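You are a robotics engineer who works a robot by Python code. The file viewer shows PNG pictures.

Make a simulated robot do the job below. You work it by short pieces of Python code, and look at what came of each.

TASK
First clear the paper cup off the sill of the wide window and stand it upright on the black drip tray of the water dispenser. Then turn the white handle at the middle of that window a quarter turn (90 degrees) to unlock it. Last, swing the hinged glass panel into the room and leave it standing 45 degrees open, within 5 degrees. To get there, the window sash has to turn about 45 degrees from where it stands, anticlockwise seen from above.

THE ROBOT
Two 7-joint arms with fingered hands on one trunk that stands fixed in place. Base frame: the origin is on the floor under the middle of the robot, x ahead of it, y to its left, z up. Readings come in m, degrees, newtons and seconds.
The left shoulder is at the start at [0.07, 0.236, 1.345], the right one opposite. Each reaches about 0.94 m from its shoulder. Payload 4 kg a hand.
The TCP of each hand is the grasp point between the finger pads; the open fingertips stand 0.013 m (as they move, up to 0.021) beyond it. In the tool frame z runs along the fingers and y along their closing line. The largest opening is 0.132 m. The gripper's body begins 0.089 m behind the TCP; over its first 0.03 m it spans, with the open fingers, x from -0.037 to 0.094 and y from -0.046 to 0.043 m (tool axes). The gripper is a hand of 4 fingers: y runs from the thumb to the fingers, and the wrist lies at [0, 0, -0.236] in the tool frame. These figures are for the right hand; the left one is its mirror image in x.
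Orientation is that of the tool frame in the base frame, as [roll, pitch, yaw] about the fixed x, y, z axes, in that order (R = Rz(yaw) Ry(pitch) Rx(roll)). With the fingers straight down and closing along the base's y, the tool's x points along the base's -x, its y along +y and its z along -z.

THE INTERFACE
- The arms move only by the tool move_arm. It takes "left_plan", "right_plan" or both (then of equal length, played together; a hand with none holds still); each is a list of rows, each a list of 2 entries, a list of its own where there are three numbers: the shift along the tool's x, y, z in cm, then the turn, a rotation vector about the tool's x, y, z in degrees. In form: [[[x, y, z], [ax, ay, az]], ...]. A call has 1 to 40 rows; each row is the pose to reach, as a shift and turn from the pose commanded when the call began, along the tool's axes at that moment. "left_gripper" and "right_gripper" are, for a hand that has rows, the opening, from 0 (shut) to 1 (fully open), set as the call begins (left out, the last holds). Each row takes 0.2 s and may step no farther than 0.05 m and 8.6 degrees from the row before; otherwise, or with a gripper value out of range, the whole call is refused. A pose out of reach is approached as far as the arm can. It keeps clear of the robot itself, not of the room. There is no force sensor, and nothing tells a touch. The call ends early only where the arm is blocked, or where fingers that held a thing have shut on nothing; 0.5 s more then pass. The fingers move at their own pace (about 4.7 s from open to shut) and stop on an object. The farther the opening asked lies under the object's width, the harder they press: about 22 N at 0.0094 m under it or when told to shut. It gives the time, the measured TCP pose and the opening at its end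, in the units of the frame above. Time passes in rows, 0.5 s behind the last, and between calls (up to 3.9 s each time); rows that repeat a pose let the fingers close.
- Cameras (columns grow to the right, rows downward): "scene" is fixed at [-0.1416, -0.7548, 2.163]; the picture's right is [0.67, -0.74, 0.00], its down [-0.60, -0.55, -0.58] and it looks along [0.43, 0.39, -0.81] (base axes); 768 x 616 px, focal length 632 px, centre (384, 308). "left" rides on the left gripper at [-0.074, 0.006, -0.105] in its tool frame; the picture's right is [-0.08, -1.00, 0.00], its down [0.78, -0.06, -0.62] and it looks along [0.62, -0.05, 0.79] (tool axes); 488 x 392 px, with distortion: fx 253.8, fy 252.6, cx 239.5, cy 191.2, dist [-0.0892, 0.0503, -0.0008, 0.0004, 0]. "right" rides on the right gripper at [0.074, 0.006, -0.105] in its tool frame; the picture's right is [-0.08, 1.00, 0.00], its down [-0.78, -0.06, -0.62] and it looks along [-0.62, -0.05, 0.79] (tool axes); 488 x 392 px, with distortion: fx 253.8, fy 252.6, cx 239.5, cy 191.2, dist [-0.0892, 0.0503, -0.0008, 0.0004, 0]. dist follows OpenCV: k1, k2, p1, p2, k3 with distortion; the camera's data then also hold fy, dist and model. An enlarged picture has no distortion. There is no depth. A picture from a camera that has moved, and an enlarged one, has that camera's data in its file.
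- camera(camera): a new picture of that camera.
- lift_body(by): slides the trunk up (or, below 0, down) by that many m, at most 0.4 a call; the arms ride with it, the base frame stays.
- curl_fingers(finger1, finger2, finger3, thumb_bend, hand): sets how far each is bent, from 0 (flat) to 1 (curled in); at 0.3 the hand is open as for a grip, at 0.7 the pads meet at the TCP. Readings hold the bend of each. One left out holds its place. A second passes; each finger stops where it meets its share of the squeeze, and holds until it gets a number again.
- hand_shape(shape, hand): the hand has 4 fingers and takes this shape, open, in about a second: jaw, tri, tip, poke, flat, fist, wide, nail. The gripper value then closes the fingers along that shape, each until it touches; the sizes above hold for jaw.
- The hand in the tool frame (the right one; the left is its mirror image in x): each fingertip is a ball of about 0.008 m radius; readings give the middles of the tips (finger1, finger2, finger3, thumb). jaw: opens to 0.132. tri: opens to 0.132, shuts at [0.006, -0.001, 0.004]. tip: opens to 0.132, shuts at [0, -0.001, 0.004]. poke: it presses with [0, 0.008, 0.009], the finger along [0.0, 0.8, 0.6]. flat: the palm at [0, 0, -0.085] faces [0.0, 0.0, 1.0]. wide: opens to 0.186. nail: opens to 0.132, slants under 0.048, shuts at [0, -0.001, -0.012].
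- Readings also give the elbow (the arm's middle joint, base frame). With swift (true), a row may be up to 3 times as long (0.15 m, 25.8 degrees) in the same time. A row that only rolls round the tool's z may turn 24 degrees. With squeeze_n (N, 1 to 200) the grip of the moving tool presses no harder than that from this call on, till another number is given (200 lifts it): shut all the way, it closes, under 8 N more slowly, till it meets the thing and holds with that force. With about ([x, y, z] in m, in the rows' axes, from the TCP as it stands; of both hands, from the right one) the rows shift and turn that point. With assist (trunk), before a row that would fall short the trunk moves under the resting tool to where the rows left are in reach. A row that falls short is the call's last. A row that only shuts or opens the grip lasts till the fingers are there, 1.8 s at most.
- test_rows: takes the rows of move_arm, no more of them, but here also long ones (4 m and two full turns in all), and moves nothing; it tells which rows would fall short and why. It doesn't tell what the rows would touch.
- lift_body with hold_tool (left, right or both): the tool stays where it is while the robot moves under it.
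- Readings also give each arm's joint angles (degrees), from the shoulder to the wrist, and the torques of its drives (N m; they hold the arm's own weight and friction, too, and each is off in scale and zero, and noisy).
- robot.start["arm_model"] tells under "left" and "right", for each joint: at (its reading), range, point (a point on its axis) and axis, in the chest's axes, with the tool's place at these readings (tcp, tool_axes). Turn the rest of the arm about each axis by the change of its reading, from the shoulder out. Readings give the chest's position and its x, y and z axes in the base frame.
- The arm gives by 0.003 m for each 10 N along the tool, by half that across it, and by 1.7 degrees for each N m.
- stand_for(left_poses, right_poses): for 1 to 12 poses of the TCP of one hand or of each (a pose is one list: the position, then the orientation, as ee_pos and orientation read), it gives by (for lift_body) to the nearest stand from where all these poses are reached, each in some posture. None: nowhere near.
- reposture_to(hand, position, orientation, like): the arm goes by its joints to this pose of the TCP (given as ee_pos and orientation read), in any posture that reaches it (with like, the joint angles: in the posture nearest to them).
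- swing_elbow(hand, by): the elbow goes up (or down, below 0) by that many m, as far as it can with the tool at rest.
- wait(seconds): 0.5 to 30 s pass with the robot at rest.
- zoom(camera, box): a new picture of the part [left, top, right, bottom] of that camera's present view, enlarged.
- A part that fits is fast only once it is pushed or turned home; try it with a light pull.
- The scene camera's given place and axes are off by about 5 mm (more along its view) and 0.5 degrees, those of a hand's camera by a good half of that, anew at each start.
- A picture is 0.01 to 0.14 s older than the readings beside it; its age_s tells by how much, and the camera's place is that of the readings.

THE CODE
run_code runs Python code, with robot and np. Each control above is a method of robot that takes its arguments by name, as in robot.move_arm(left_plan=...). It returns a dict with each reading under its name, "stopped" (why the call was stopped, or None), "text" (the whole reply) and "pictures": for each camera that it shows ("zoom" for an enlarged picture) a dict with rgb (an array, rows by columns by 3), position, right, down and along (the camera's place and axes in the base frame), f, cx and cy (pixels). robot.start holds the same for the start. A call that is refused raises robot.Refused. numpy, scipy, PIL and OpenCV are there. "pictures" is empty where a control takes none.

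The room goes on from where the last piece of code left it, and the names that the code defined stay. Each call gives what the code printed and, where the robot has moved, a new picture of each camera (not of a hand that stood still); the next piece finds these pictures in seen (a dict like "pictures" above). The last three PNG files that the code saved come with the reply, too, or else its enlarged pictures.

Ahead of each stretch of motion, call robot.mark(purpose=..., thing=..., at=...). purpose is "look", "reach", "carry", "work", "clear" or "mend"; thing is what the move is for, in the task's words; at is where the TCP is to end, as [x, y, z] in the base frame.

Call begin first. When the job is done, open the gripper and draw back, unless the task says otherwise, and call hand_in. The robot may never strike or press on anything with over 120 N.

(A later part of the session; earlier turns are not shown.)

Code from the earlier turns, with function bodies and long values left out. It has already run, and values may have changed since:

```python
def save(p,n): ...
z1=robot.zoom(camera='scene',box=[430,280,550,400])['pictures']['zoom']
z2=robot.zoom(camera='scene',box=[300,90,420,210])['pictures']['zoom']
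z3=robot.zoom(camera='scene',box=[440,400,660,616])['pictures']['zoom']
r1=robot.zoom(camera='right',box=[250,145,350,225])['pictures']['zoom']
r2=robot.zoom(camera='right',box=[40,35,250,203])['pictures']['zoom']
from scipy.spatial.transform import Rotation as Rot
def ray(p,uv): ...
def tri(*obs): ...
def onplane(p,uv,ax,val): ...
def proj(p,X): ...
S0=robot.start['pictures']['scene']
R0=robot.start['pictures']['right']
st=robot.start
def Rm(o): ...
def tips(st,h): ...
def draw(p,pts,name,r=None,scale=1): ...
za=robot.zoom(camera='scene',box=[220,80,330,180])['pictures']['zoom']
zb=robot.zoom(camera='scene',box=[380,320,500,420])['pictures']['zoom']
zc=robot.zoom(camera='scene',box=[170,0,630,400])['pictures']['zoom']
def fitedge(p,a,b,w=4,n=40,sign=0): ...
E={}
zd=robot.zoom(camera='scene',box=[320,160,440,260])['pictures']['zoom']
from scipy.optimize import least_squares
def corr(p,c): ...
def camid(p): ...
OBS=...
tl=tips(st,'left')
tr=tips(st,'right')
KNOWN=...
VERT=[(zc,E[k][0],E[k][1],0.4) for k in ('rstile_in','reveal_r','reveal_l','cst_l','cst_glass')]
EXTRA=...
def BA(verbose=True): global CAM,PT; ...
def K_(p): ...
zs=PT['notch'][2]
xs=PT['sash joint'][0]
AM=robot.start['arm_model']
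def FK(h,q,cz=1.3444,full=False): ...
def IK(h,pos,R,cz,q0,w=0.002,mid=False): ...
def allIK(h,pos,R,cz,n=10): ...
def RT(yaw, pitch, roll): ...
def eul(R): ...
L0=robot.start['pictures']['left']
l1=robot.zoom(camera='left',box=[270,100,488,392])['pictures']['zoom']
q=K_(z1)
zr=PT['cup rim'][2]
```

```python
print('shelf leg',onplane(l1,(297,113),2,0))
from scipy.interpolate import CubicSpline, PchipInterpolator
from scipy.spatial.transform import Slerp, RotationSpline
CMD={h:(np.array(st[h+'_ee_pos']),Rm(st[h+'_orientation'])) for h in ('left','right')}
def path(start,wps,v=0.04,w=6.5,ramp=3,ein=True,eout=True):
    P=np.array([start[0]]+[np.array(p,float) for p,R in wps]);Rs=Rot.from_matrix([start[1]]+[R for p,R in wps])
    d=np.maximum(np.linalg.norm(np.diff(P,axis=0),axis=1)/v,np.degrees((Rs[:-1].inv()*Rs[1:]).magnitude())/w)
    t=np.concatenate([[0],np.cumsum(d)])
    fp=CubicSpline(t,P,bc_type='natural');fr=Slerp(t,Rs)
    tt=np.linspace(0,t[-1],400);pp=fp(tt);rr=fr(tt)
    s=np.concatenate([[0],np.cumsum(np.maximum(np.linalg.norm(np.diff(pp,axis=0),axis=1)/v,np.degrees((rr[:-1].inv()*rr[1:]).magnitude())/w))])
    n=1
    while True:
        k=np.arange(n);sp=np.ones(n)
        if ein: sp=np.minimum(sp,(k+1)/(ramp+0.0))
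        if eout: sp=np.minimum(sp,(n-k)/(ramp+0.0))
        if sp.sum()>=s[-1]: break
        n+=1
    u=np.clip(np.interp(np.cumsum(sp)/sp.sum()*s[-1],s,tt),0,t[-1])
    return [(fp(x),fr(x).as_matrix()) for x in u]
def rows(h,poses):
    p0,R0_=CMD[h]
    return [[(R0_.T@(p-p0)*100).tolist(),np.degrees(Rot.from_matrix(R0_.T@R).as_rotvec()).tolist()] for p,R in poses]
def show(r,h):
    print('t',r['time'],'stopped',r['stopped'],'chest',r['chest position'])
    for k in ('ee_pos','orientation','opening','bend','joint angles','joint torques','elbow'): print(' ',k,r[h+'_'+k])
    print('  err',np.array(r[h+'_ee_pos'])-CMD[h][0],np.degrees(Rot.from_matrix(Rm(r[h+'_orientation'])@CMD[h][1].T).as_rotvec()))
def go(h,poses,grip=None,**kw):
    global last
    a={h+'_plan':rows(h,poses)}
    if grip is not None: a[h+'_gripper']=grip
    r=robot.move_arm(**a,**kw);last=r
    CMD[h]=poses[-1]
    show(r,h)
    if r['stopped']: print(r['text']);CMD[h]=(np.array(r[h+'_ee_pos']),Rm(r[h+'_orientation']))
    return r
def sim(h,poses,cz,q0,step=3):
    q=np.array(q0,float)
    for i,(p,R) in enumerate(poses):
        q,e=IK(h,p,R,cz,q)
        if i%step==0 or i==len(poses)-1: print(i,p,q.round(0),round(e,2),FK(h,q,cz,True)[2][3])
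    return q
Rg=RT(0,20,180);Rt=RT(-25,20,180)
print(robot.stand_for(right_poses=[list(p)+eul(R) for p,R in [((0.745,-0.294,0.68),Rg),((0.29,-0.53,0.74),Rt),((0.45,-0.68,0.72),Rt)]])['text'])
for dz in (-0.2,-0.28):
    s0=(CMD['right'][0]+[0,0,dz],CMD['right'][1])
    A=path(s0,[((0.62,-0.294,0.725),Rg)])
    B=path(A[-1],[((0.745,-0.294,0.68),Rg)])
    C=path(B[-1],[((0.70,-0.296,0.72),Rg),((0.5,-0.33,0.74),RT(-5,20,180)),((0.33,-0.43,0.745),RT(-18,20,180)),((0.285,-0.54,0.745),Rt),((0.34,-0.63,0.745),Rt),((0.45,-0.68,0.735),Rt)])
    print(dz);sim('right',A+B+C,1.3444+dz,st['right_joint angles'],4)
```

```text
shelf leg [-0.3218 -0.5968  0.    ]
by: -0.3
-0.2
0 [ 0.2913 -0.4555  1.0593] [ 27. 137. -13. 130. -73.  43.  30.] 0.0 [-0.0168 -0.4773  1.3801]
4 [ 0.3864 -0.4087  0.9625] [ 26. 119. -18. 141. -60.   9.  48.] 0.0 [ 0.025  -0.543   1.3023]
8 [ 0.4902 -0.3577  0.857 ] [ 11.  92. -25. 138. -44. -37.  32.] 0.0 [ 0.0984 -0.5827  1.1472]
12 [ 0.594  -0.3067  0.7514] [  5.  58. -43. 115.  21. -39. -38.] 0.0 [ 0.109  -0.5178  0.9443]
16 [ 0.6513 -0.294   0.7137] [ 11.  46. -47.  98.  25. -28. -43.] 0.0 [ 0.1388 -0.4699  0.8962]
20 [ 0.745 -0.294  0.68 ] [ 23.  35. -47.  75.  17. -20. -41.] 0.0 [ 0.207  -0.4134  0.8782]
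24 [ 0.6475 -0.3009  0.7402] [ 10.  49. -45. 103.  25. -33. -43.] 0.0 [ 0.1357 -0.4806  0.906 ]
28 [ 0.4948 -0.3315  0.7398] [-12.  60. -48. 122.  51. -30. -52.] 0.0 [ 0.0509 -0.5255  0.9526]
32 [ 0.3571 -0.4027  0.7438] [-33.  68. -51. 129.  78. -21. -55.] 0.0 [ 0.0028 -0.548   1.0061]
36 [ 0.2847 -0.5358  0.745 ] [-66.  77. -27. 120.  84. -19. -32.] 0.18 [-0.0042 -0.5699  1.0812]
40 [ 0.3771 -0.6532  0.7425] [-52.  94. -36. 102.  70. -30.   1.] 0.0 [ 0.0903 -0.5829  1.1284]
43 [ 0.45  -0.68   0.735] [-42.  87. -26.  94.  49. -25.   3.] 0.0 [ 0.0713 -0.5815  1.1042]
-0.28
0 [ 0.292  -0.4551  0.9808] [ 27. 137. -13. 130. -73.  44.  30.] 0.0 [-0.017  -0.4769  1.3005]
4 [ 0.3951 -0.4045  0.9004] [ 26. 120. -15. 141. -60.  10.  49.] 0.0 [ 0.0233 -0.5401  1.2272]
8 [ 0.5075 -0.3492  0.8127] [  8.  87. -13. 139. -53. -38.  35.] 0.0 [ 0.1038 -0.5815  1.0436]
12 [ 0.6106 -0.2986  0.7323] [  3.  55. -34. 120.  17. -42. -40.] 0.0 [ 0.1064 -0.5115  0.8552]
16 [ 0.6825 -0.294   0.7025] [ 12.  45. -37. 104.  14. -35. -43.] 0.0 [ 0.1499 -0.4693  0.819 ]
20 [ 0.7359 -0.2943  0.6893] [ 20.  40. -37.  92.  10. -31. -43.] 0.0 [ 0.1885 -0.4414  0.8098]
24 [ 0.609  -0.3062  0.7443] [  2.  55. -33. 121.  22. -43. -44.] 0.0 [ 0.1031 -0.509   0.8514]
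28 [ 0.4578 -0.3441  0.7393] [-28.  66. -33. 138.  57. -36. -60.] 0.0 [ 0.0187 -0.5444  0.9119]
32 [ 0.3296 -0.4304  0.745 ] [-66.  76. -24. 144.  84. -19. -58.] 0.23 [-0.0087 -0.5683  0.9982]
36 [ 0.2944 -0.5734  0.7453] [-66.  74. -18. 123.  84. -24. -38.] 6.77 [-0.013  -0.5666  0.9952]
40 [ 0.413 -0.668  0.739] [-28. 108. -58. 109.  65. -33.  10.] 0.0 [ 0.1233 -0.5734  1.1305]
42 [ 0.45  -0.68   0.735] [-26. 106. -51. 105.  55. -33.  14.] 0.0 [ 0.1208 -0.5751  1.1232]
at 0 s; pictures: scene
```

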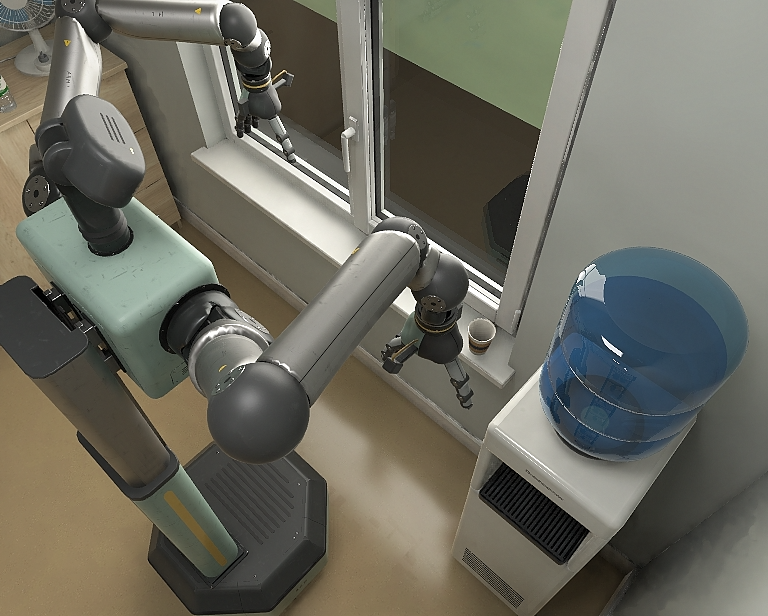

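```python
robot.mark(purpose='reach',thing='paper cup',at=[0.745,-0.294,0.68])
r=robot.lift_body(by=-0.22)
for h in ('left','right'):
    CMD[h]=(CMD[h][0]+[0,0,-0.22],CMD[h][1]);show(r,h)
A=path(CMD['right'],[((0.42,-0.355,0.915),RT(0,58,180)),((0.61,-0.294,0.728),Rg)])
t=robot.test_rows(right_plan=rows('right',A));print(t)
```

```text
t 3.3 stopped None chest [0.0031, -0.0006, 1.1272]
  ee_pos [0.5191, 0.2183, 0.992]
  orientation [179.9, -0.1, -180.0]
  opening 0.1316
  bend [0.3, 0.3, 0.3, 0.3]
  joint angles [130.3, 36.2, -115.6, 101.6, -83.9, 30.9, -120.3]
  joint torques [16.3, -3.18, 7.7, -5.01, -0.04, 0.04, 0.15]
  elbow [0.3063, 0.4169, 1.3076]
  err [-0.0015  0.0015  0.0005] [-0.   0.1 -0. ]
t 3.3 stopped None chest [0.0031, -0.0006, 1.1272]
  ee_pos [0.2827, -0.4602, 1.049]
  orientation [179.8, -0.1, 179.9]
  opening 0.1318
  bend [0.3, 0.3, 0.3, 0.3]
  joint angles [27.2, 139.0, -12.9, 129.1, -75.1, 46.1, 27.5]
  joint torques [1.74, 11.21, 4.09, -4.04, 0.02, -0.04, 0.05]
  elbow [-0.0185, -0.4698, 1.3691]
  err [ 0.0001 -0.0005  0.0009] [ 0.1    -0.0002 -0.0002]
{'stopped': None, 'text': 'right hand would fall short: row 5, 6, 7, 8, 9, 10, 11, 12, 13 (row 5: joint 4 at its end (1 is at the shoulder); short by 0.023 m and 4.0 degrees; another posture of the arm reaches the last pose; with assist the robot looks for a place from which the rows are in reach)\nright fingertips at the last pose, as now bent (base frame): [[0.606, -0.219, 0.706], [0.614, -0.219, 0.728], [0.621, -0.219, 0.749], [0.613, -0.368, 0.728]]', 'right hand would fall short': 'row 5, 6, 7, 8, 9, 10, 11, 12, 13 (row 5: joint 4 at its end (1 is at the shoulder); short by 0.023 m and 4.0 degrees; another posture of the arm reaches the last pose; with assist the robot looks for a place from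 which the rows are in reach)', 'right fingertips at the last pose, as now bent (base frame)': [[0.606, -0.219, 0.706], [0.614, -0.219, 0.728], [0.621, -0.219, 0.749], [0.613, -0.368, 0.728]], 'pictures': {}}
at 3 s; pictures: scene, right, left
```

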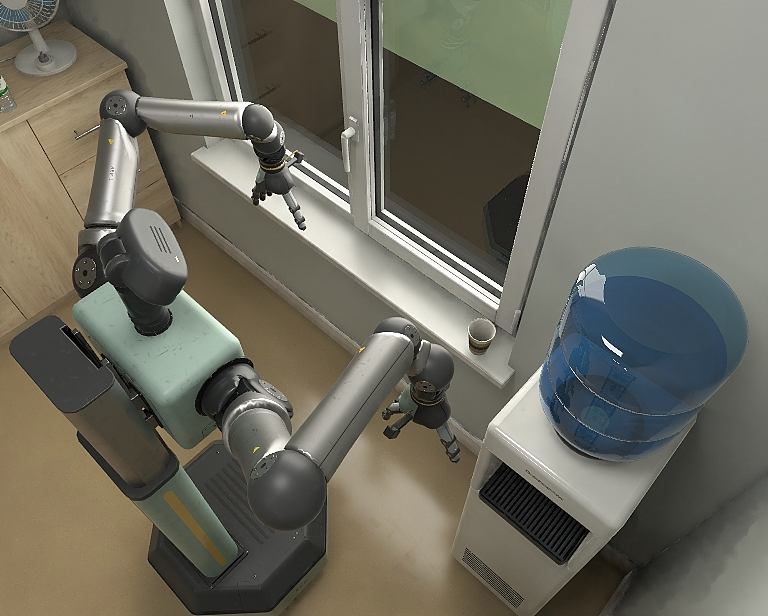

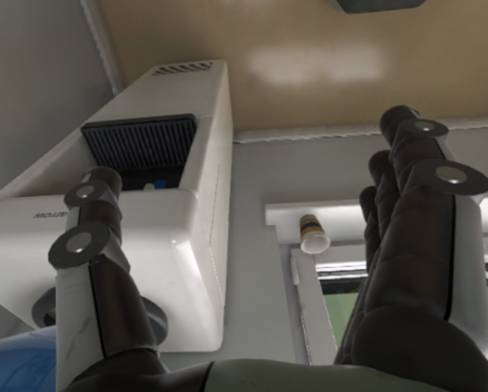

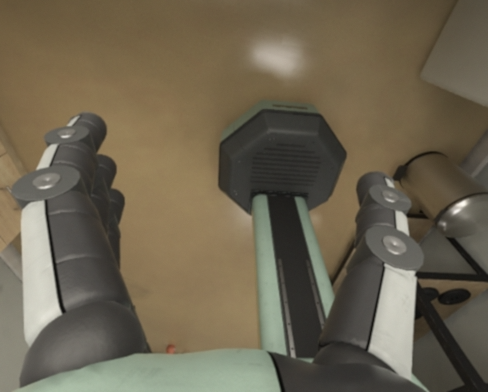

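```python
R1=seen['right'];S1=seen['scene']
r4=robot.zoom(camera='right',box=[60,90,220,218])['pictures']['zoom']; draw(r4,[],'a.png',scale=2)
r5=robot.zoom(camera='right',box=[250,195,370,291])['pictures']['zoom']; draw(r5,[],'b.png',scale=2)
r6=robot.zoom(camera='right',box=[0,50,240,243])['pictures']['zoom']; draw(r6,[],'c.png',scale=2)
A=path(CMD['right'],[((0.42,-0.355,0.885),RT(0,66,180)),((0.61,-0.294,0.728),Rg)])
t=robot.test_rows(right_plan=rows('right',A));print(t['text'],len(A))
```

```text
right hand would fall short: row 14, 15, 16 (row 14: joint 1, 2 at its end (1 is at the shoulder); short by 0.029 m and 6.0 degrees; another posture of the arm reaches the last pose; with assist the robot looks for a place from which the rows are in reach)
right fingertips at the last pose, as now bent (base frame): [[0.606, -0.219, 0.706], [0.614, -0.219, 0.728], [0.621, -0.219, 0.749], [0.613, -0.368, 0.728]] 16
at 3 s; pictures: scene, a.png, b.png, c.png
```

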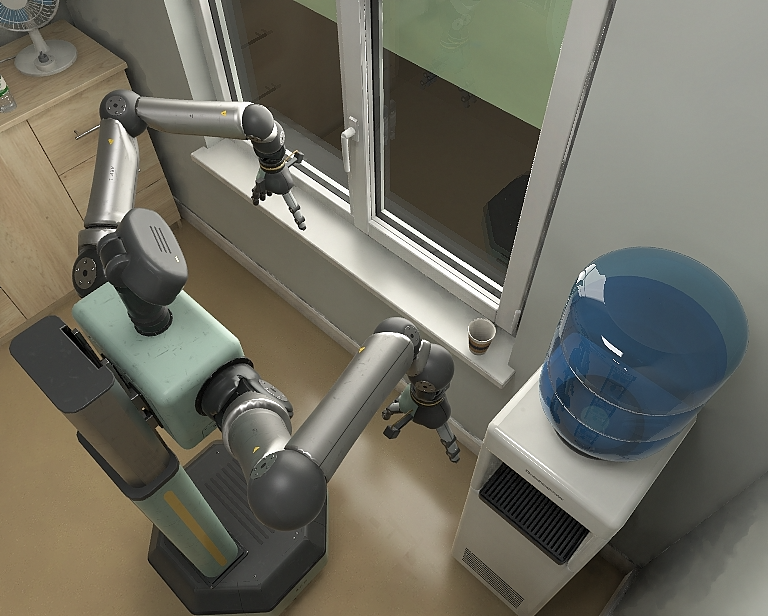

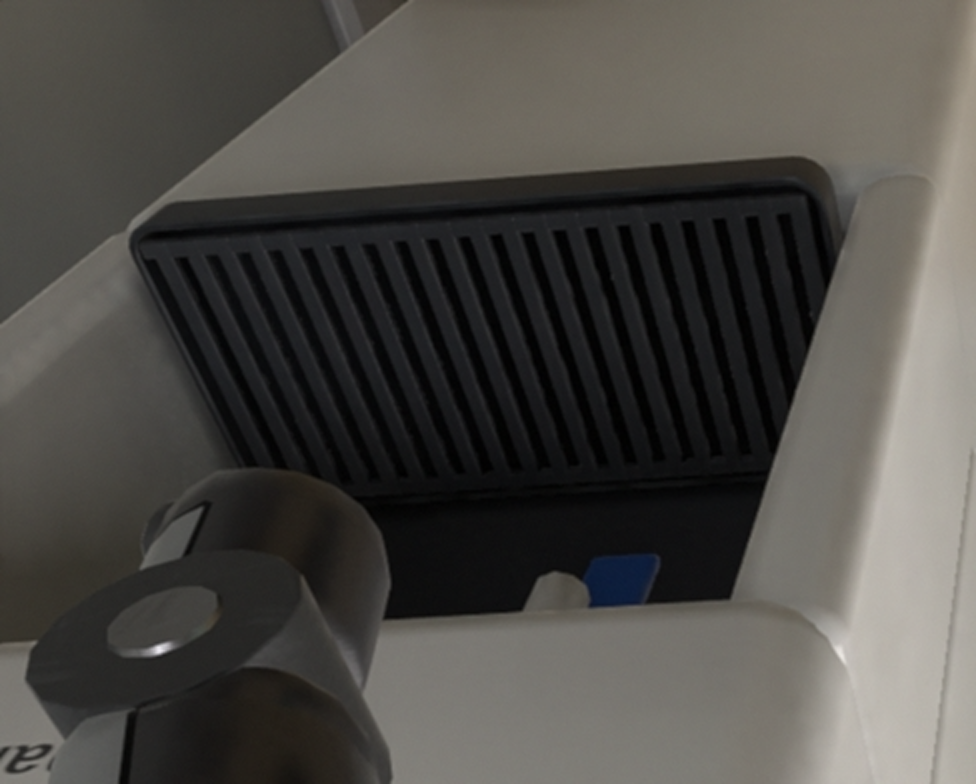

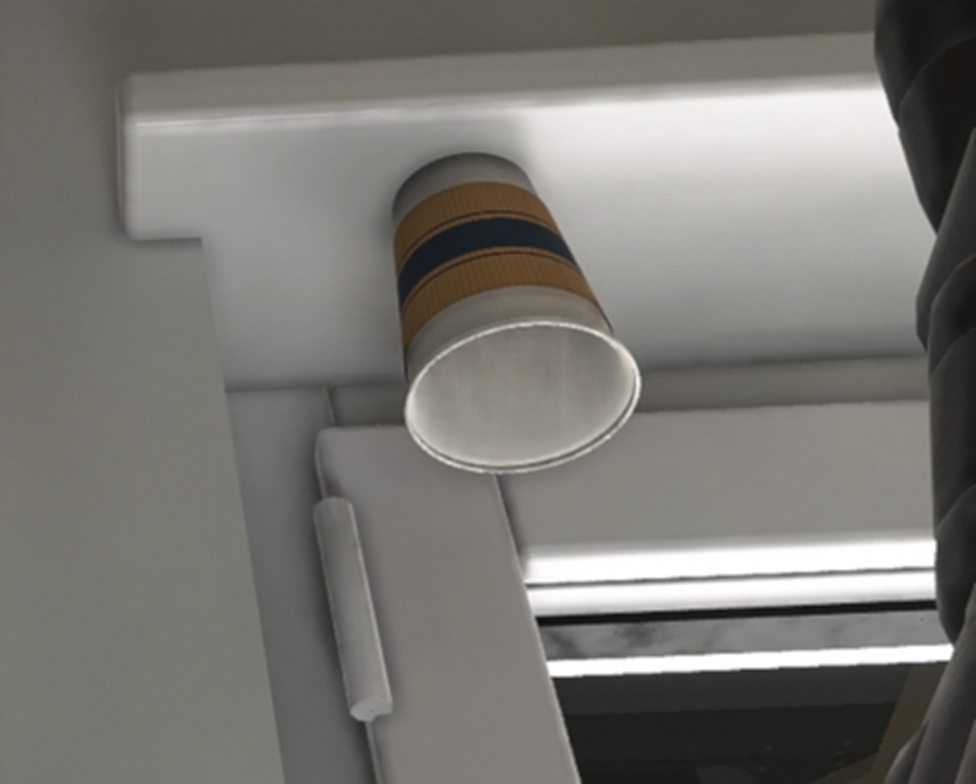

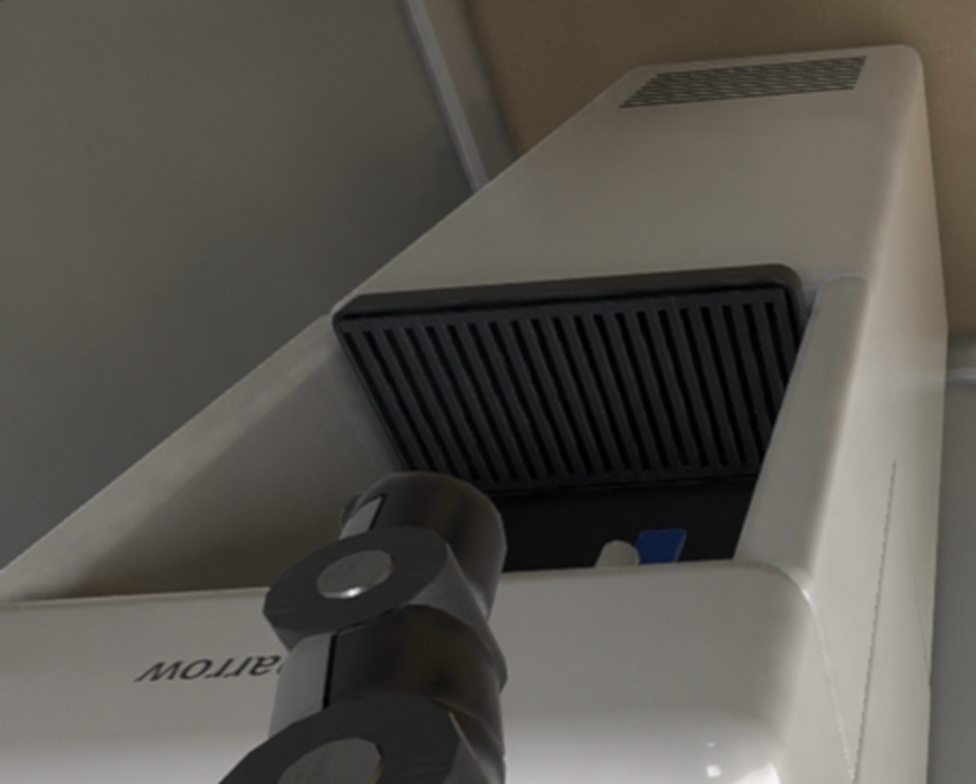

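```python
def H(u,v): return (u/2,v/2)
OBS['cup rim'].append((r5,H(523,397)));OBS['notch'].append((r5,H(202,238)));OBS['hinge top'].append((r5,H(370,711)))
OBS['tray L'].append((r4,H(810,185)));OBS['tray R'].append((r4,H(135,238)))
OBS['vent UL'].append((r6,H(855,88)));OBS['vent UR'].append((r6,H(619,108)));OBS['vent LL'].append((r6,H(866,56)))
BA()
qn=r['right_joint angles'];cz=1.127
def carry(Rg,pt,yaws=(0,-8,-30,-40,-35,-25)):
    return [(np.array(p),RT(y,pt,180)) for p,y in zip([(0.70,-0.296,0.72),(0.5,-0.33,0.74),(0.33,-0.43,0.745),(0.285,-0.54,0.745),(0.34,-0.63,0.745),(0.45,-0.68,0.735)],yaws)]
pre=np.array((0.61,-0.294,0.728))
for seed in ([5,55,-40,115,20,-40,-40],[40,70,-80,115,20,-35,-15],[-10,30,-10,115,0,-40,-60]):
    qg,e=IK('right',pre,Rg,cz,seed)
    A=[FK('right',np.array(qn)+(qg-qn)*k,cz) for k in np.linspace(0,1,17)[1:]]
    t=robot.test_rows(right_plan=rows('right',A+[(np.array((0.745,-0.294,0.68)),Rg)]+carry(Rg,20)));print(qg.round(),t['text'].split('\n')[0])
    print([a[0].round(2).tolist() for a in A[::2]])
```

```text
cost 9.264995865748617 55
[[ 0.0018 -0.007   0.0006  0.0012 -0.0016  0.0044]
 [-0.001  -0.0025 -0.0013 -0.0005 -0.0008 -0.0005]
 [-0.      0.      0.     -0.      0.     -0.    ]]
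cup rim [ 0.7394 -0.2963  0.7201] [0.0035 0.0022 0.0043] [[-0.8, -0.3], [0.0, 0.6], [-1.2, -0.2]]
notch [ 0.7501 -0.3915  0.6299] [0.0038 0.0021 0.0052] [[-0.1, -0.4], [-0.2, -0.2], [-0.3, -0.1]]
hinge top [ 0.8092 -0.3531  0.789 ] [0.0034 0.002  0.0034] [[0.5, 1.5], [1.2, 1.5], [0.6, -0.2]]
sash low corner [ 0.8142 -0.3525  0.6709] [0.0065 0.0029 0.0094] [[-0.0, -0.0], [-0.0, -0.0]]
sash joint [ 0.8251 -0.2878  0.6554] [0.0076 0.0037 0.0109] [[-0.1, -0.2], [-0.3, -0.2]]
tray L [ 0.3939 -0.5622  0.674 ] [0.002  0.0018 0.0042] [[-0.3, 1.2], [-1.1, -0.9], [1.8, 3.5]]
tray R [ 0.3923 -0.797   0.6739] [0.0019 0.0025 0.0038] [[0.4, -0.6], [-0.6, -1.5], [0.3, 0.1]]
D [ 0.4002 -0.6374  0.9301] [0.0022 0.0019 0.0045] [[0.3, -0.4], [-0.0, -0.7]]
w [ 0.3993 -0.7244  0.9347] [0.002  0.0022 0.0038] [[-0.5, 0.7], [0.1, 1.2]]
vent UL [ 0.3994 -0.576   0.2087] [0.0026 0.0021 0.0086] [[-0.7, -0.5], [-0.8, -0.2], [-0.9, -0.1]]
vent UR [ 0.3987 -0.7847  0.2089] [0.0028 0.0027 0.0085] [[0.3, 0.1], [0.1, 0.2], [0.5, -0.6]]
vent LL [ 0.3992 -0.5759  0.0768] [0.0027 0.0022 0.0112] [[0.3, 0.2], [0.5, 0.2], [0.1, 0.3]]
[  4.  51. -43. 110.  28. -32. -46.] right hand would fall short: row 22 (row 22: joint 1, 5 at its end (1 is at the shoulder); short by 0.068 m and 4.0 degrees; another posture of the arm reaches the last pose; with assist the robot looks for a place from which the rows are in reach)
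[[0.32, -0.45, 1.03], [0.4, -0.43, 0.98], [0.47, -0.39, 0.94], [0.53, -0.35, 0.91], [0.58, -0.33, 0.89], [0.61, -0.31, 0.86], [0.63, -0.3, 0.82], [0.62, -0.3, 0.76]]
[ 34.  61. -84. 109.  41. -38. -32.] right hand would fall short: row 22 (row 22: joint 1, 5 at its end (1 is at the shoulder); short by 0.068 m and 4.0 degrees; another posture of the arm reaches the last pose; with assist the robot looks for a place from which the rows are in reach)
[[0.32, -0.46, 1.03], [0.39, -0.45, 0.98], [0.46, -0.43, 0.94], [0.52, -0.41, 0.9], [0.57, -0.38, 0.87], [0.61, -0.36, 0.84], [0.62, -0.34, 0.8], [0.62, -0.31, 0.75]]
[-11.  27. -11. 110.   8. -28. -65.] every row is in reach
[[0.32, -0.44, 1.02], [0.4, -0.4, 0.98], [0.47, -0.34, 0.94], [0.53, -0.29, 0.92], [0.58, -0.26, 0.91], [0.62, -0.26, 0.88], [0.63, -0.27, 0.84], [0.63, -0.29, 0.77]]
at 3 s; pictures: scene
```

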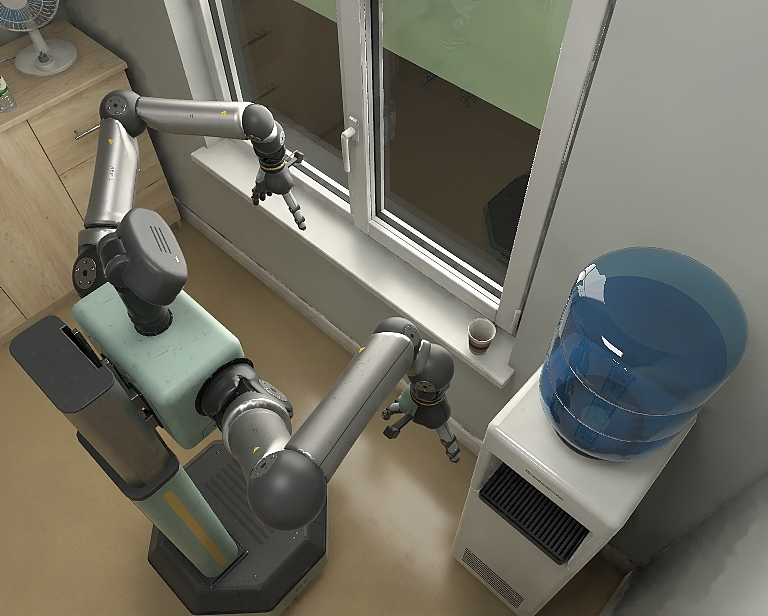

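```python
def resample(fn,v=0.04,w=6.5,ramp=3):
    tt=np.linspace(0,1,200);Q=[fn(t) for t in tt];pp=np.array([q[0] for q in Q]);rr=Rot.from_matrix([q[1] for q in Q])
    s=np.concatenate([[0],np.cumsum(np.maximum(np.linalg.norm(np.diff(pp,axis=0),axis=1)/v,np.degrees((rr[:-1].inv()*rr[1:]).magnitude())/w))])
    n=1
    while True:
        k=np.arange(n);sp=np.minimum(1,np.minimum((k+1)/ramp,(n-k)/ramp))
        if sp.sum()>=s[-1]: break
        n+=1
    return [fn(x) for x in np.interp(np.cumsum(sp)/sp.sum()*s[-1],s,tt)]
pre=np.array((0.615,-0.296,0.722))
qg,e=IK('right',pre,Rg,cz,[-10,30,-10,115,0,-40,-60])
q0,e=IK('right',*CMD['right'],cz,qn)
A=resample(lambda k:FK('right',q0+(qg-q0)*k,cz))
A[-1]=(pre,Rg)
for p,R in A: print(p,p+R@np.array([0,-0.085,0.01]))
t=robot.test_rows(right_plan=rows('right',A+[(np.array((0.74,-0.296,0.68)),Rg)]+carry(Rg,20)));print(t['text'])
if t['text'].startswith('every'):
    r=go('right',A)
```

```text
[ 0.2896 -0.458   1.0436] [ 0.2923 -0.5428  1.0325]
[ 0.3036 -0.4538  1.0345] [ 0.3122 -0.538   1.0216]
[ 0.3249 -0.4461  1.0208] [ 0.3421 -0.5285  1.0054]
[ 0.3464 -0.4364  1.0071] [ 0.372  -0.5162  0.9897]
[ 0.3681 -0.4249  0.9938] [ 0.4015 -0.5014  0.9748]
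[ 0.3899 -0.4116  0.9809] [ 0.4307 -0.4842  0.9611]
[ 0.4117 -0.3967  0.9686] [ 0.4593 -0.465   0.9487]
[ 0.4336 -0.3803  0.9572] [ 0.4872 -0.4442  0.938 ]
[ 0.4554 -0.3629  0.9469] [ 0.5142 -0.4225  0.9292]
[ 0.4773 -0.3448  0.9377] [ 0.5404 -0.4006  0.9224]
[ 0.4992 -0.3266  0.9296] [ 0.5655 -0.3793  0.9176]
[ 0.5211 -0.309   0.9227] [ 0.5894 -0.3598  0.9144]
[ 0.5427 -0.293   0.9166] [ 0.6118 -0.3433  0.9123]
[ 0.564  -0.2796  0.9106] [ 0.6323 -0.3311  0.9104]
[ 0.5843 -0.2699  0.9038] [ 0.6503 -0.3243  0.907 ]
[ 0.6029 -0.2647  0.8949] [ 0.6648 -0.3235  0.9005]
[ 0.6187 -0.2642  0.8825] [ 0.675  -0.3283  0.8893]
[ 0.6306 -0.2679  0.8656] [ 0.68   -0.3375  0.8722]
[ 0.6377 -0.2742  0.8439] [ 0.6793 -0.3489  0.8492]
[ 0.6397 -0.2816  0.8178] [ 0.673  -0.3604  0.8212]
[ 0.6364 -0.2885  0.7881] [ 0.6614 -0.3704  0.7891]
[ 0.628  -0.2936  0.7558] [ 0.645  -0.3775  0.7545]
[ 0.6198 -0.2955  0.7334] [ 0.6317 -0.3803  0.7306]
[ 0.615 -0.296  0.722] [ 0.6244 -0.381   0.7186]
right hand would fall short: row 30 (row 30: joint 1, 5 at its end (1 is at the shoulder); short by 0.058 m and 3.0 degrees; another posture of the arm reaches the last pose; with assist the robot looks for a place from which the rows are in reach)
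right fingertips at the last pose, as now bent (base frame): [[0.478, -0.611, 0.714], [0.485, -0.614, 0.735], [0.492, -0.617, 0.757], [0.422, -0.749, 0.736]]
at 3 s; pictures: scene
```

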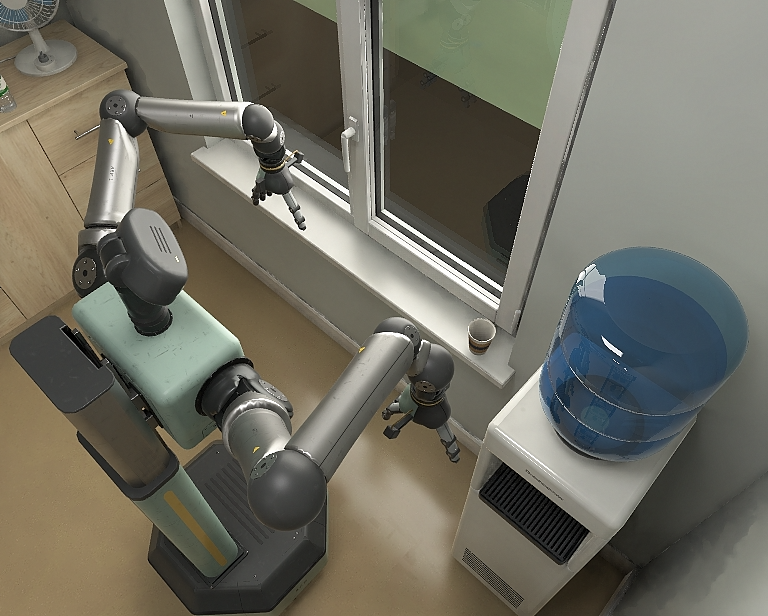

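```python
import time
t0=time.time()
def test(h,poses):
    return robot.test_rows(**{h+'_plan':rows(h,poses)})['text'].split('\n')[0][:130]
for ya in (0,12,25):
  for pm,zm in ((66,0.885),(55,0.87),(45,0.84)):
    A=path(CMD['right'],[((0.46,-0.36,zm),RT(ya,pm,180)),(pre,Rg)])
    print(ya,pm,len(A),test('right',A+[(np.array((0.74,-0.296,0.68)),Rg)]+carry(Rg,20)))
print(time.time()-t0)
```

```text
0 66 16 right hand would fall short: row 14, 15, 16, 17, 18, 19, 20, 21, 22, 23 (row 14: joint 1, 2 at its end (1 is at the shoulder); sho
0 55 15 right hand would fall short: row 13, 14, 15, 16, 17, 18, 19, 20, 21, 22 (row 13: joint 1, 2 at its end (1 is at the shoulder); sho
0 45 15 right hand would fall short: row 5, 6, 7, 8, 9, 10, 11, 21 (row 5: joint 4, 5 at its end (1 is at the shoulder); short by 0.018 m 
12 66 16 right hand would fall short: row 14, 15, 16, 17, 18, 19, 20, 21, 22, 23 (row 14: joint 1, 2 at its end (1 is at the shoulder); sho
12 55 15 right hand would fall short: row 21 (row 21: joint 1, 5 at its end (1 is at the shoulder); short by 0.058 m and 3.0 degrees; anoth
12 45 15 right hand would fall short: row 6, 21 (row 6: joint 4 at its end (1 is at the shoulder); short by 0.026 m and 4.0 degrees; anothe
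25 66 17 right hand would fall short: row 15, 16, 17, 18, 19, 20, 21, 22, 23, 24 (row 15: joint 1, 2 at its end (1 is at the shoulder); sho
25 55 16 right hand would fall short: row 22 (row 22: joint 1, 5 at its end (1 is at the shoulder); short by 0.06 m and 3.0 degrees; anothe
25 45 16 right hand would fall short: row 22 (row 22: joint 1, 5 at its end (1 is at the shoulder); short by 0.06 m and 3.0 degrees; anothe
1.9853222370147705
at 3 s; pictures: scene
```

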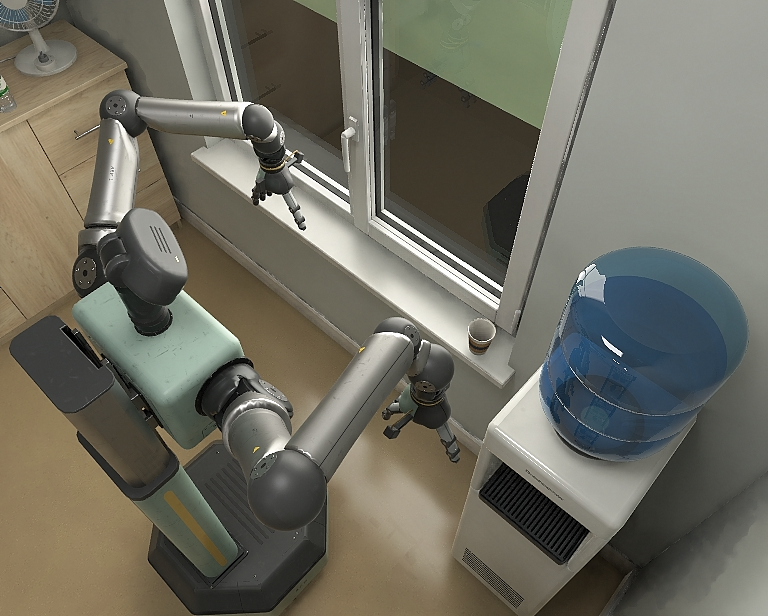

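```python
for pt in (20,30):
  Rq=RT(0,pt,180);g=np.array((0.74,-0.296,0.68));pr=g-Rq[:,2]*0.13
  A=path(CMD['right'],[((0.46,-0.36,0.87),RT(18,55,180)),(pr,Rq)])
  for yw in [(0,0,0,0,0,0),(0,-5,-15,-20,-20,-20),(0,-15,-45,-55,-45,-30),(0,-20,-60,-70,-50,-30),(0,-25,-70,-80,-60,-35)]:
    print(pt,yw,len(A),test('right',A+[(g,Rq)]+carry(Rq,pt,yw)))
```

```text
20 (0, 0, 0, 0, 0, 0) 15 every row is in reach
20 (0, -5, -15, -20, -20, -20) 15 right hand would fall short: row 20, 21, 22 (row 20: joint 1, 5 at its end (1 is at the shoulder); short by 0.06 m and 3.0 degrees
20 (0, -15, -45, -55, -45, -30) 15 every row is in reach
20 (0, -20, -60, -70, -50, -30) 15 every row is in reach
20 (0, -25, -70, -80, -60, -35) 15 every row is in reach
30 (0, 0, 0, 0, 0, 0) 15 every row is in reach
30 (0, -5, -15, -20, -20, -20) 15 every row is in reach
30 (0, -15, -45, -55, -45, -30) 15 every row is in reach
30 (0, -20, -60, -70, -50, -30) 15 every row is in reach
30 (0, -25, -70, -80, -60, -35) 15 right hand would fall short: row 19, 20 (row 19: the arm would meet the robot's body; short by 0.024 m and 6.0 degrees; another po
at 3 s; pictures: scene
```

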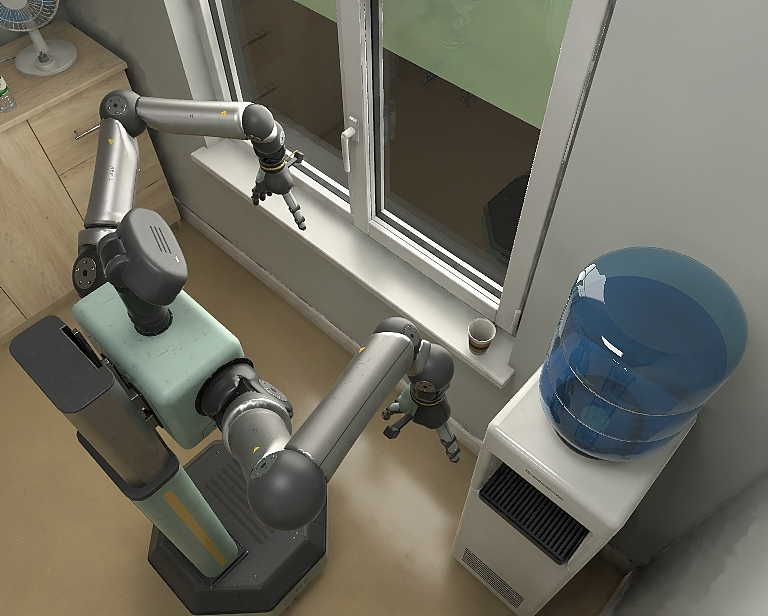

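```python
pre=np.array((0.618,-0.296,0.722))
A=path(CMD['right'],[((0.46,-0.36,0.87),RT(18,55,180)),(pre,Rg)])
print(np.array([p+R@np.array([0,-0.085,0.01]) for p,R in A]))
t=test('right',A);print(t)
if t.startswith('every'): r=go('right',A)
```

```text
[[ 0.2924 -0.5395  1.0289]
 [ 0.3125 -0.5292  1.0111]
 [ 0.3426 -0.5135  0.9846]
 [ 0.3729 -0.4978  0.9585]
 [ 0.4033 -0.4822  0.9329]
 [ 0.4339 -0.4669  0.9077]
 [ 0.4647 -0.4518  0.883 ]
 [ 0.4947 -0.4376  0.8588]
 [ 0.5172 -0.4272  0.8357]
 [ 0.5395 -0.4174  0.8127]
 [ 0.5616 -0.408   0.7895]
 [ 0.5836 -0.3989  0.7661]
 [ 0.6055 -0.39    0.7425]
 [ 0.6201 -0.384   0.7266]
 [ 0.6274 -0.381   0.7186]]
every row is in reach
t 7.3 stopped None chest [0.0041, -0.0006, 1.1253]
  ee_pos [0.617, -0.2942, 0.7222]
  orientation [-179.7, 69.7, -179.7]
  opening 0.1318
  bend [0.3, 0.3, 0.3, 0.3]
  joint angles [10.3, 54.1, -51.9, 108.7, 30.9, -33.6, -42.1]
  joint torques [7.21, 10.98, 5.21, 5.19, 1.2, 0.69, 0.09]
  elbow [0.1331, -0.5019, 0.9099]
  err [-0.001   0.0018  0.0002] [-0.1041  0.2997  0.0184]
at 7 s; pictures: scene, right
```

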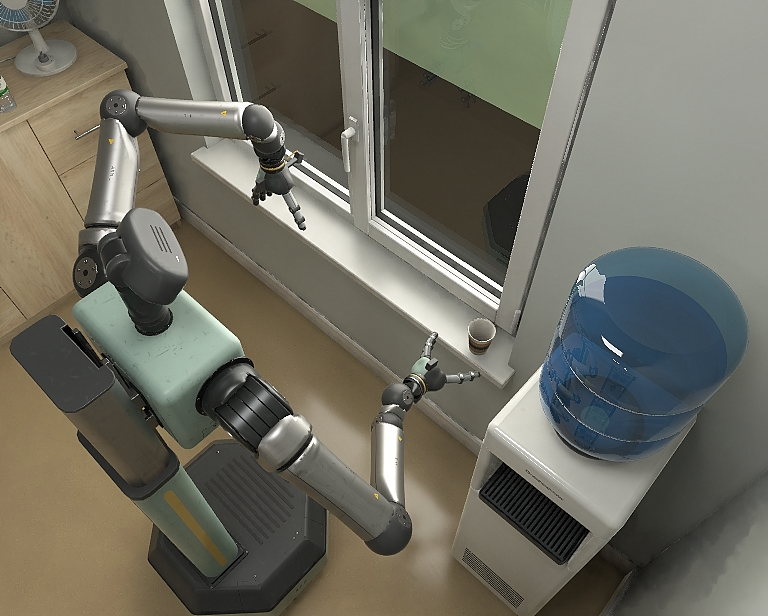

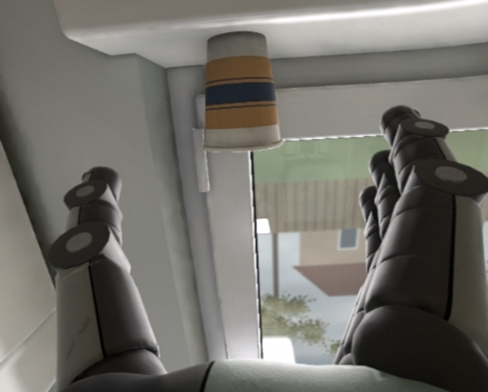

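```python
R2=seen['right'];rd2=last
r7=robot.zoom(camera='right',box=[110,20,330,197])['pictures']['zoom']; draw(r7,[],'a.png',scale=2)
z5=robot.zoom(camera='scene',box=[405,300,525,396])['pictures']['zoom']; draw(K_(z5),tips(last,'right'),'b.png',0.008)
for n in ('cup rim','notch','hinge top','sash low corner'): print(n,proj(K_(r7),PT[n])*2)
```

```text
cup rim [583.5763 565.5127]
notch [112.6508 165.6753]
hinge top [420.7332 769.0721]
sash low corner [377.4472 365.4982]
at 7 s; pictures: a.png, b.png
```

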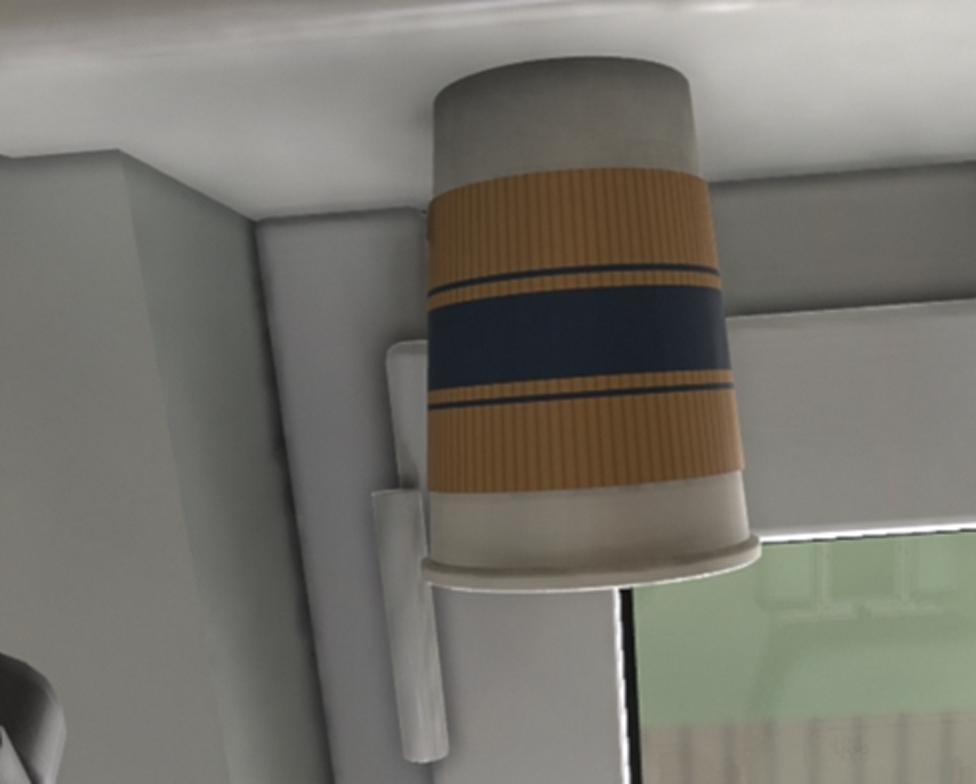

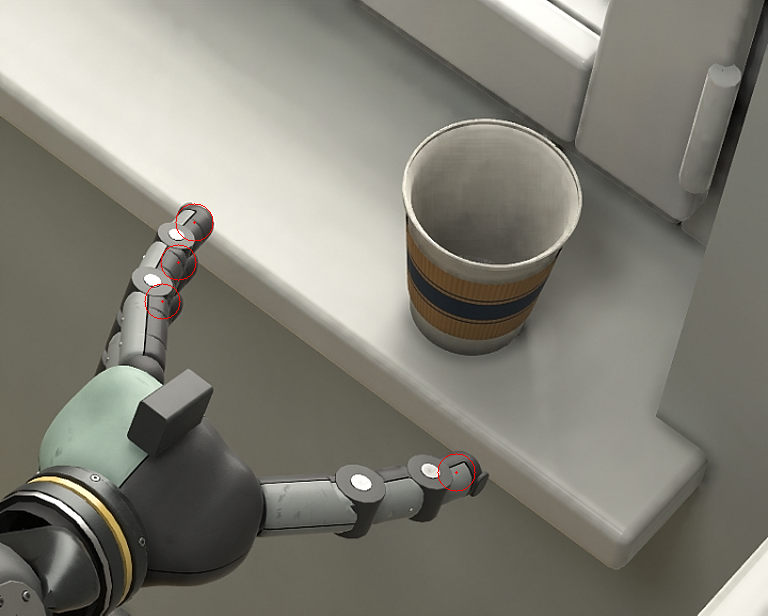

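```python
OBS['cup rim']+=[(r7,H(592,563)),(z5,(491,194))];OBS['notch']+=[(r7,H(120,150)),(z5,(656,415))];OBS['hinge top']+=[(r7,H(425,757)),(z5,(724,74))]
tt=tips(rd2,'right');KNOWN+=[(z5,(195,220),tt[2],3),(z5,(462,472),tt[3],5)]
BA()
q=K_(r7);c=PT['cup rim']
for uv in [(422,572),(763,549),(434,105),(690,85),(428,350),(727,330)]: print(onplane(q,H(*uv),0,c[0]))
print(onplane(q,H(562,58),0,c[0]-0.027))
print(onplane(q,H(257,221),2,PT['notch'][2]))
```

```text
cost 11.199116749301929 71
[[ 0.0016 -0.0071  0.0006  0.001  -0.0022  0.0056]
 [-0.0001 -0.001  -0.0029 -0.0009 -0.0007 -0.0004]
 [ 0.     -0.      0.      0.      0.      0.    ]]
cup rim [ 0.7391 -0.2951  0.7193] [0.0012 0.0009 0.001 ] [[-1.7, -0.1], [0.2, 1.0], [-1.0, -0.2], [-1.6, -0.3], [-0.3, -0.9]]
notch [ 0.7516 -0.39    0.6269] [0.0013 0.0009 0.0011] [[-0.1, -0.3], [0.0, 0.1], [-0.2, -0.7], [-0.1, 0.1], [0.1, -0.2]]
hinge top [ 0.8112 -0.3514  0.7859] [0.0011 0.0009 0.0011] [[0.7, 1.2], [1.3, 1.6], [0.6, -1.6], [0.2, 0.4], [0.4, -0.2]]
sash low corner [ 0.8163 -0.3508  0.6672] [0.006  0.0023 0.0086] [[0.0, 0.0], [0.0, 0.0]]
sash joint [ 0.8279 -0.2856  0.6505] [0.0069 0.0031 0.01  ] [[-0.1, -0.2], [-0.3, -0.2]]
tray L [ 0.3934 -0.5616  0.675 ] [0.0019 0.0014 0.0035] [[-0.2, 1.4], [-1.0, -0.8], [1.9, 3.6]]
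tray R [ 0.3922 -0.796   0.6748] [0.0017 0.0018 0.003 ] [[0.5, -0.8], [-0.4, -1.5], [0.1, -0.0]]
D [ 0.3998 -0.6366  0.9312] [0.0021 0.0014 0.0039] [[0.3, -0.4], [-0.0, -0.6]]
w [ 0.399  -0.7235  0.9355] [0.0019 0.0016 0.0032] [[-0.5, 0.6], [0.1, 1.0]]
vent UL [ 0.3985 -0.5753  0.2108] [0.0024 0.0017 0.0076] [[-0.9, -0.3], [-0.8, -0.1], [-0.9, -0.0]]
vent UR [ 0.3981 -0.7837  0.211 ] [0.0025 0.002  0.0075] [[0.3, 0.0], [0.1, 0.2], [0.4, -0.7]]
vent LL [ 0.3983 -0.5753  0.0795] [0.0025 0.0017 0.0101] [[0.1, 0.3], [0.5, 0.4], [0.1, 0.5]]
[ 0.7391 -0.3331  0.719 ]
[ 0.7391 -0.256   0.7189]
[ 0.7391 -0.3201  0.6265]
[ 0.7391 -0.269   0.6269]
[ 0.7391 -0.3264  0.6721]
[ 0.7391 -0.2629  0.6726]
[ 0.7121 -0.2935  0.6276]
[ 0.8443 -0.3891  0.6269]
at 7 s; pictures: none, as the robot has not moved
```

```python
g=np.array((0.738,-0.2955,0.675))
robot.mark(purpose='reach',thing='paper cup',at=g.tolist())
B=path(CMD['right'],[(g,Rg)],v=0.028)
r=go('right',B,grip=0.76)
Rpre=r['pictures']['right'];save(Rpre,'a.png')
r=go('right',[CMD['right']]*2,grip=0.0,squeeze_n=5)
print(r['right_fingertips'])
z6=robot.zoom(camera='scene',box=[420,295,540,391])['pictures']['zoom']; save(z6,'b.png')
```

```text
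t 9.2 stopped None chest [0.0042, -0.0005, 1.1253]
  ee_pos [0.737, -0.2928, 0.6781]
  orientation [-179.7, 69.9, -179.7]
  opening 0.0992
  bend [0.4, 0.4, 0.4, 0.4]
  joint angles [24.0, 39.0, -50.9, 80.8, 18.1, -24.0, -38.5]
  joint torques [11.05, 8.45, 5.21, 5.14, 1.43, 0.59, 0.05]
  elbow [0.2071, -0.436, 0.8717]
  err [-0.001   0.0027  0.0031] [-0.1031  0.0997  0.0182]
Traceback (most recent call last):
  File "code19", line 6, in <module>
    Rpre=r['pictures']['right'];save(Rpre,'a.png')
         ~~~~~~~~~~~~~^^^^^^^^^
KeyError: 'right'
at 9 s; pictures: scene, right
```

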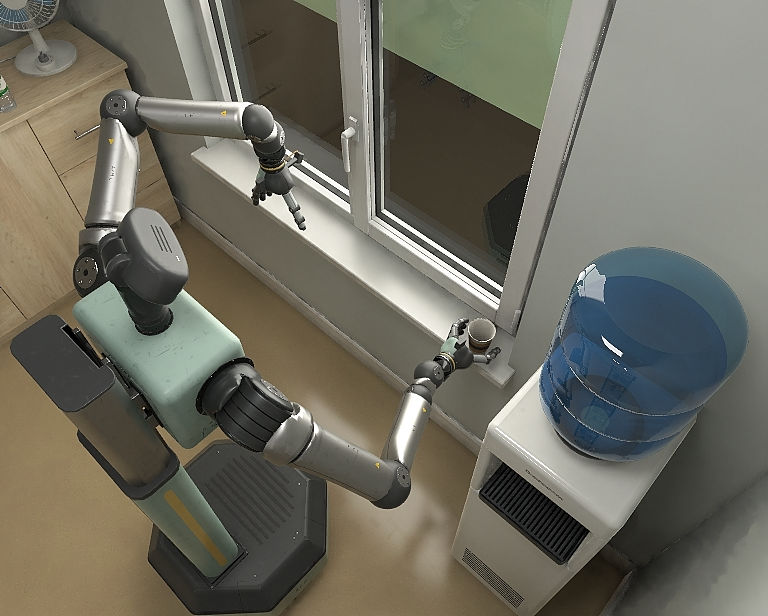

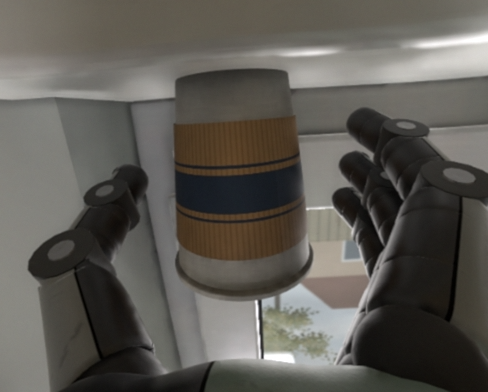

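```python
Z=[[0,0,0],[0,0,0]]
r=robot.move_arm(right_plan=[Z,Z],right_gripper=0.0,squeeze_n=5);last=r;show(r,'right');rg_=r
print(r['right_fingertips'])
z6=robot.zoom(camera='scene',box=[420,295,540,391])['pictures']['zoom']; save(z6,'b.png')
```

```text
t 12.5 stopped None chest [0.0042, -0.0005, 1.1253]
  ee_pos [0.7368, -0.2942, 0.6781]
  orientation [-179.6, 69.8, -179.6]
  opening 0.0554
  bend [0.58, 0.56, 0.55, 0.5]
  joint angles [23.9, 39.0, -50.9, 80.9, 18.1, -24.0, -38.5]
  joint torques [11.62, 7.86, 5.27, 5.08, 1.36, 0.74, 0.06]
  elbow [0.2071, -0.436, 0.8717]
  err [-0.0012  0.0013  0.0031] [-0.1382  0.1995  0.0244]
[[0.0229, 0.0265, 0.0046], [-0.0002, 0.0325, 0.0059], [-0.0226, 0.0331, 0.0055], [0.0002, -0.0427, 0.0039]]
at 13 s; pictures: scene, right, b.png
```

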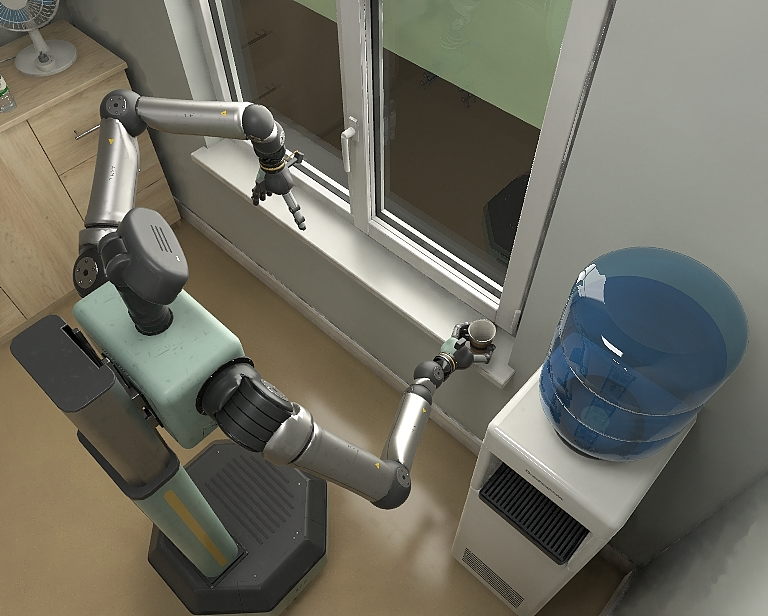

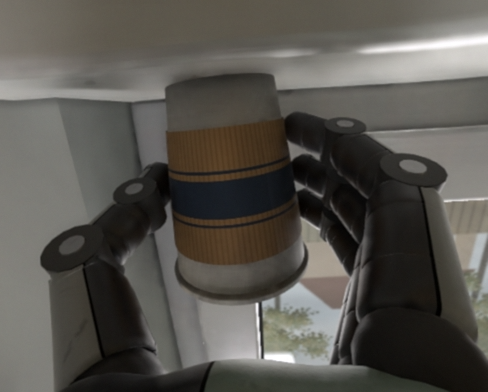

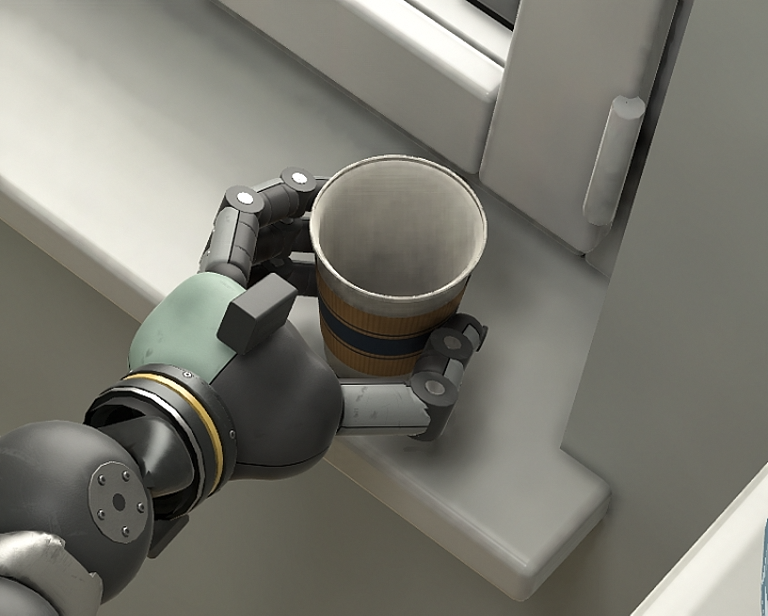

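```python
Rheld0=seen['right']
robot.mark(purpose='carry',thing='paper cup',at=[0.445,-0.68,0.726])
B=path(CMD['right'],[((0.722,-0.296,0.722),Rg)],v=0.025,ramp=2)
r=go('right',B);print(r['right_fingertips'])
```

```text
t 13.6 stopped None chest [0.0042, -0.0006, 1.1253]
  ee_pos [0.7201, -0.2943, 0.7245]
  orientation [-179.7, 69.9, -179.7]
  opening 0.055
  bend [0.59, 0.56, 0.55, 0.5]
  joint angles [22.3, 44.3, -48.7, 92.0, 16.6, -30.8, -37.9]
  joint torques [10.58, 9.22, 5.64, 5.2, 1.43, 0.64, 0.0]
  elbow [0.1931, -0.4611, 0.8872]
  err [-0.0019  0.0017  0.0025] [-0.1031  0.0997  0.0182]
[[0.0229, 0.0265, 0.0046], [0.0001, 0.0317, 0.0052], [-0.0231, 0.0339, 0.0046], [0.0002, -0.0427, 0.0039]]
at 14 s; pictures: scene, right
```

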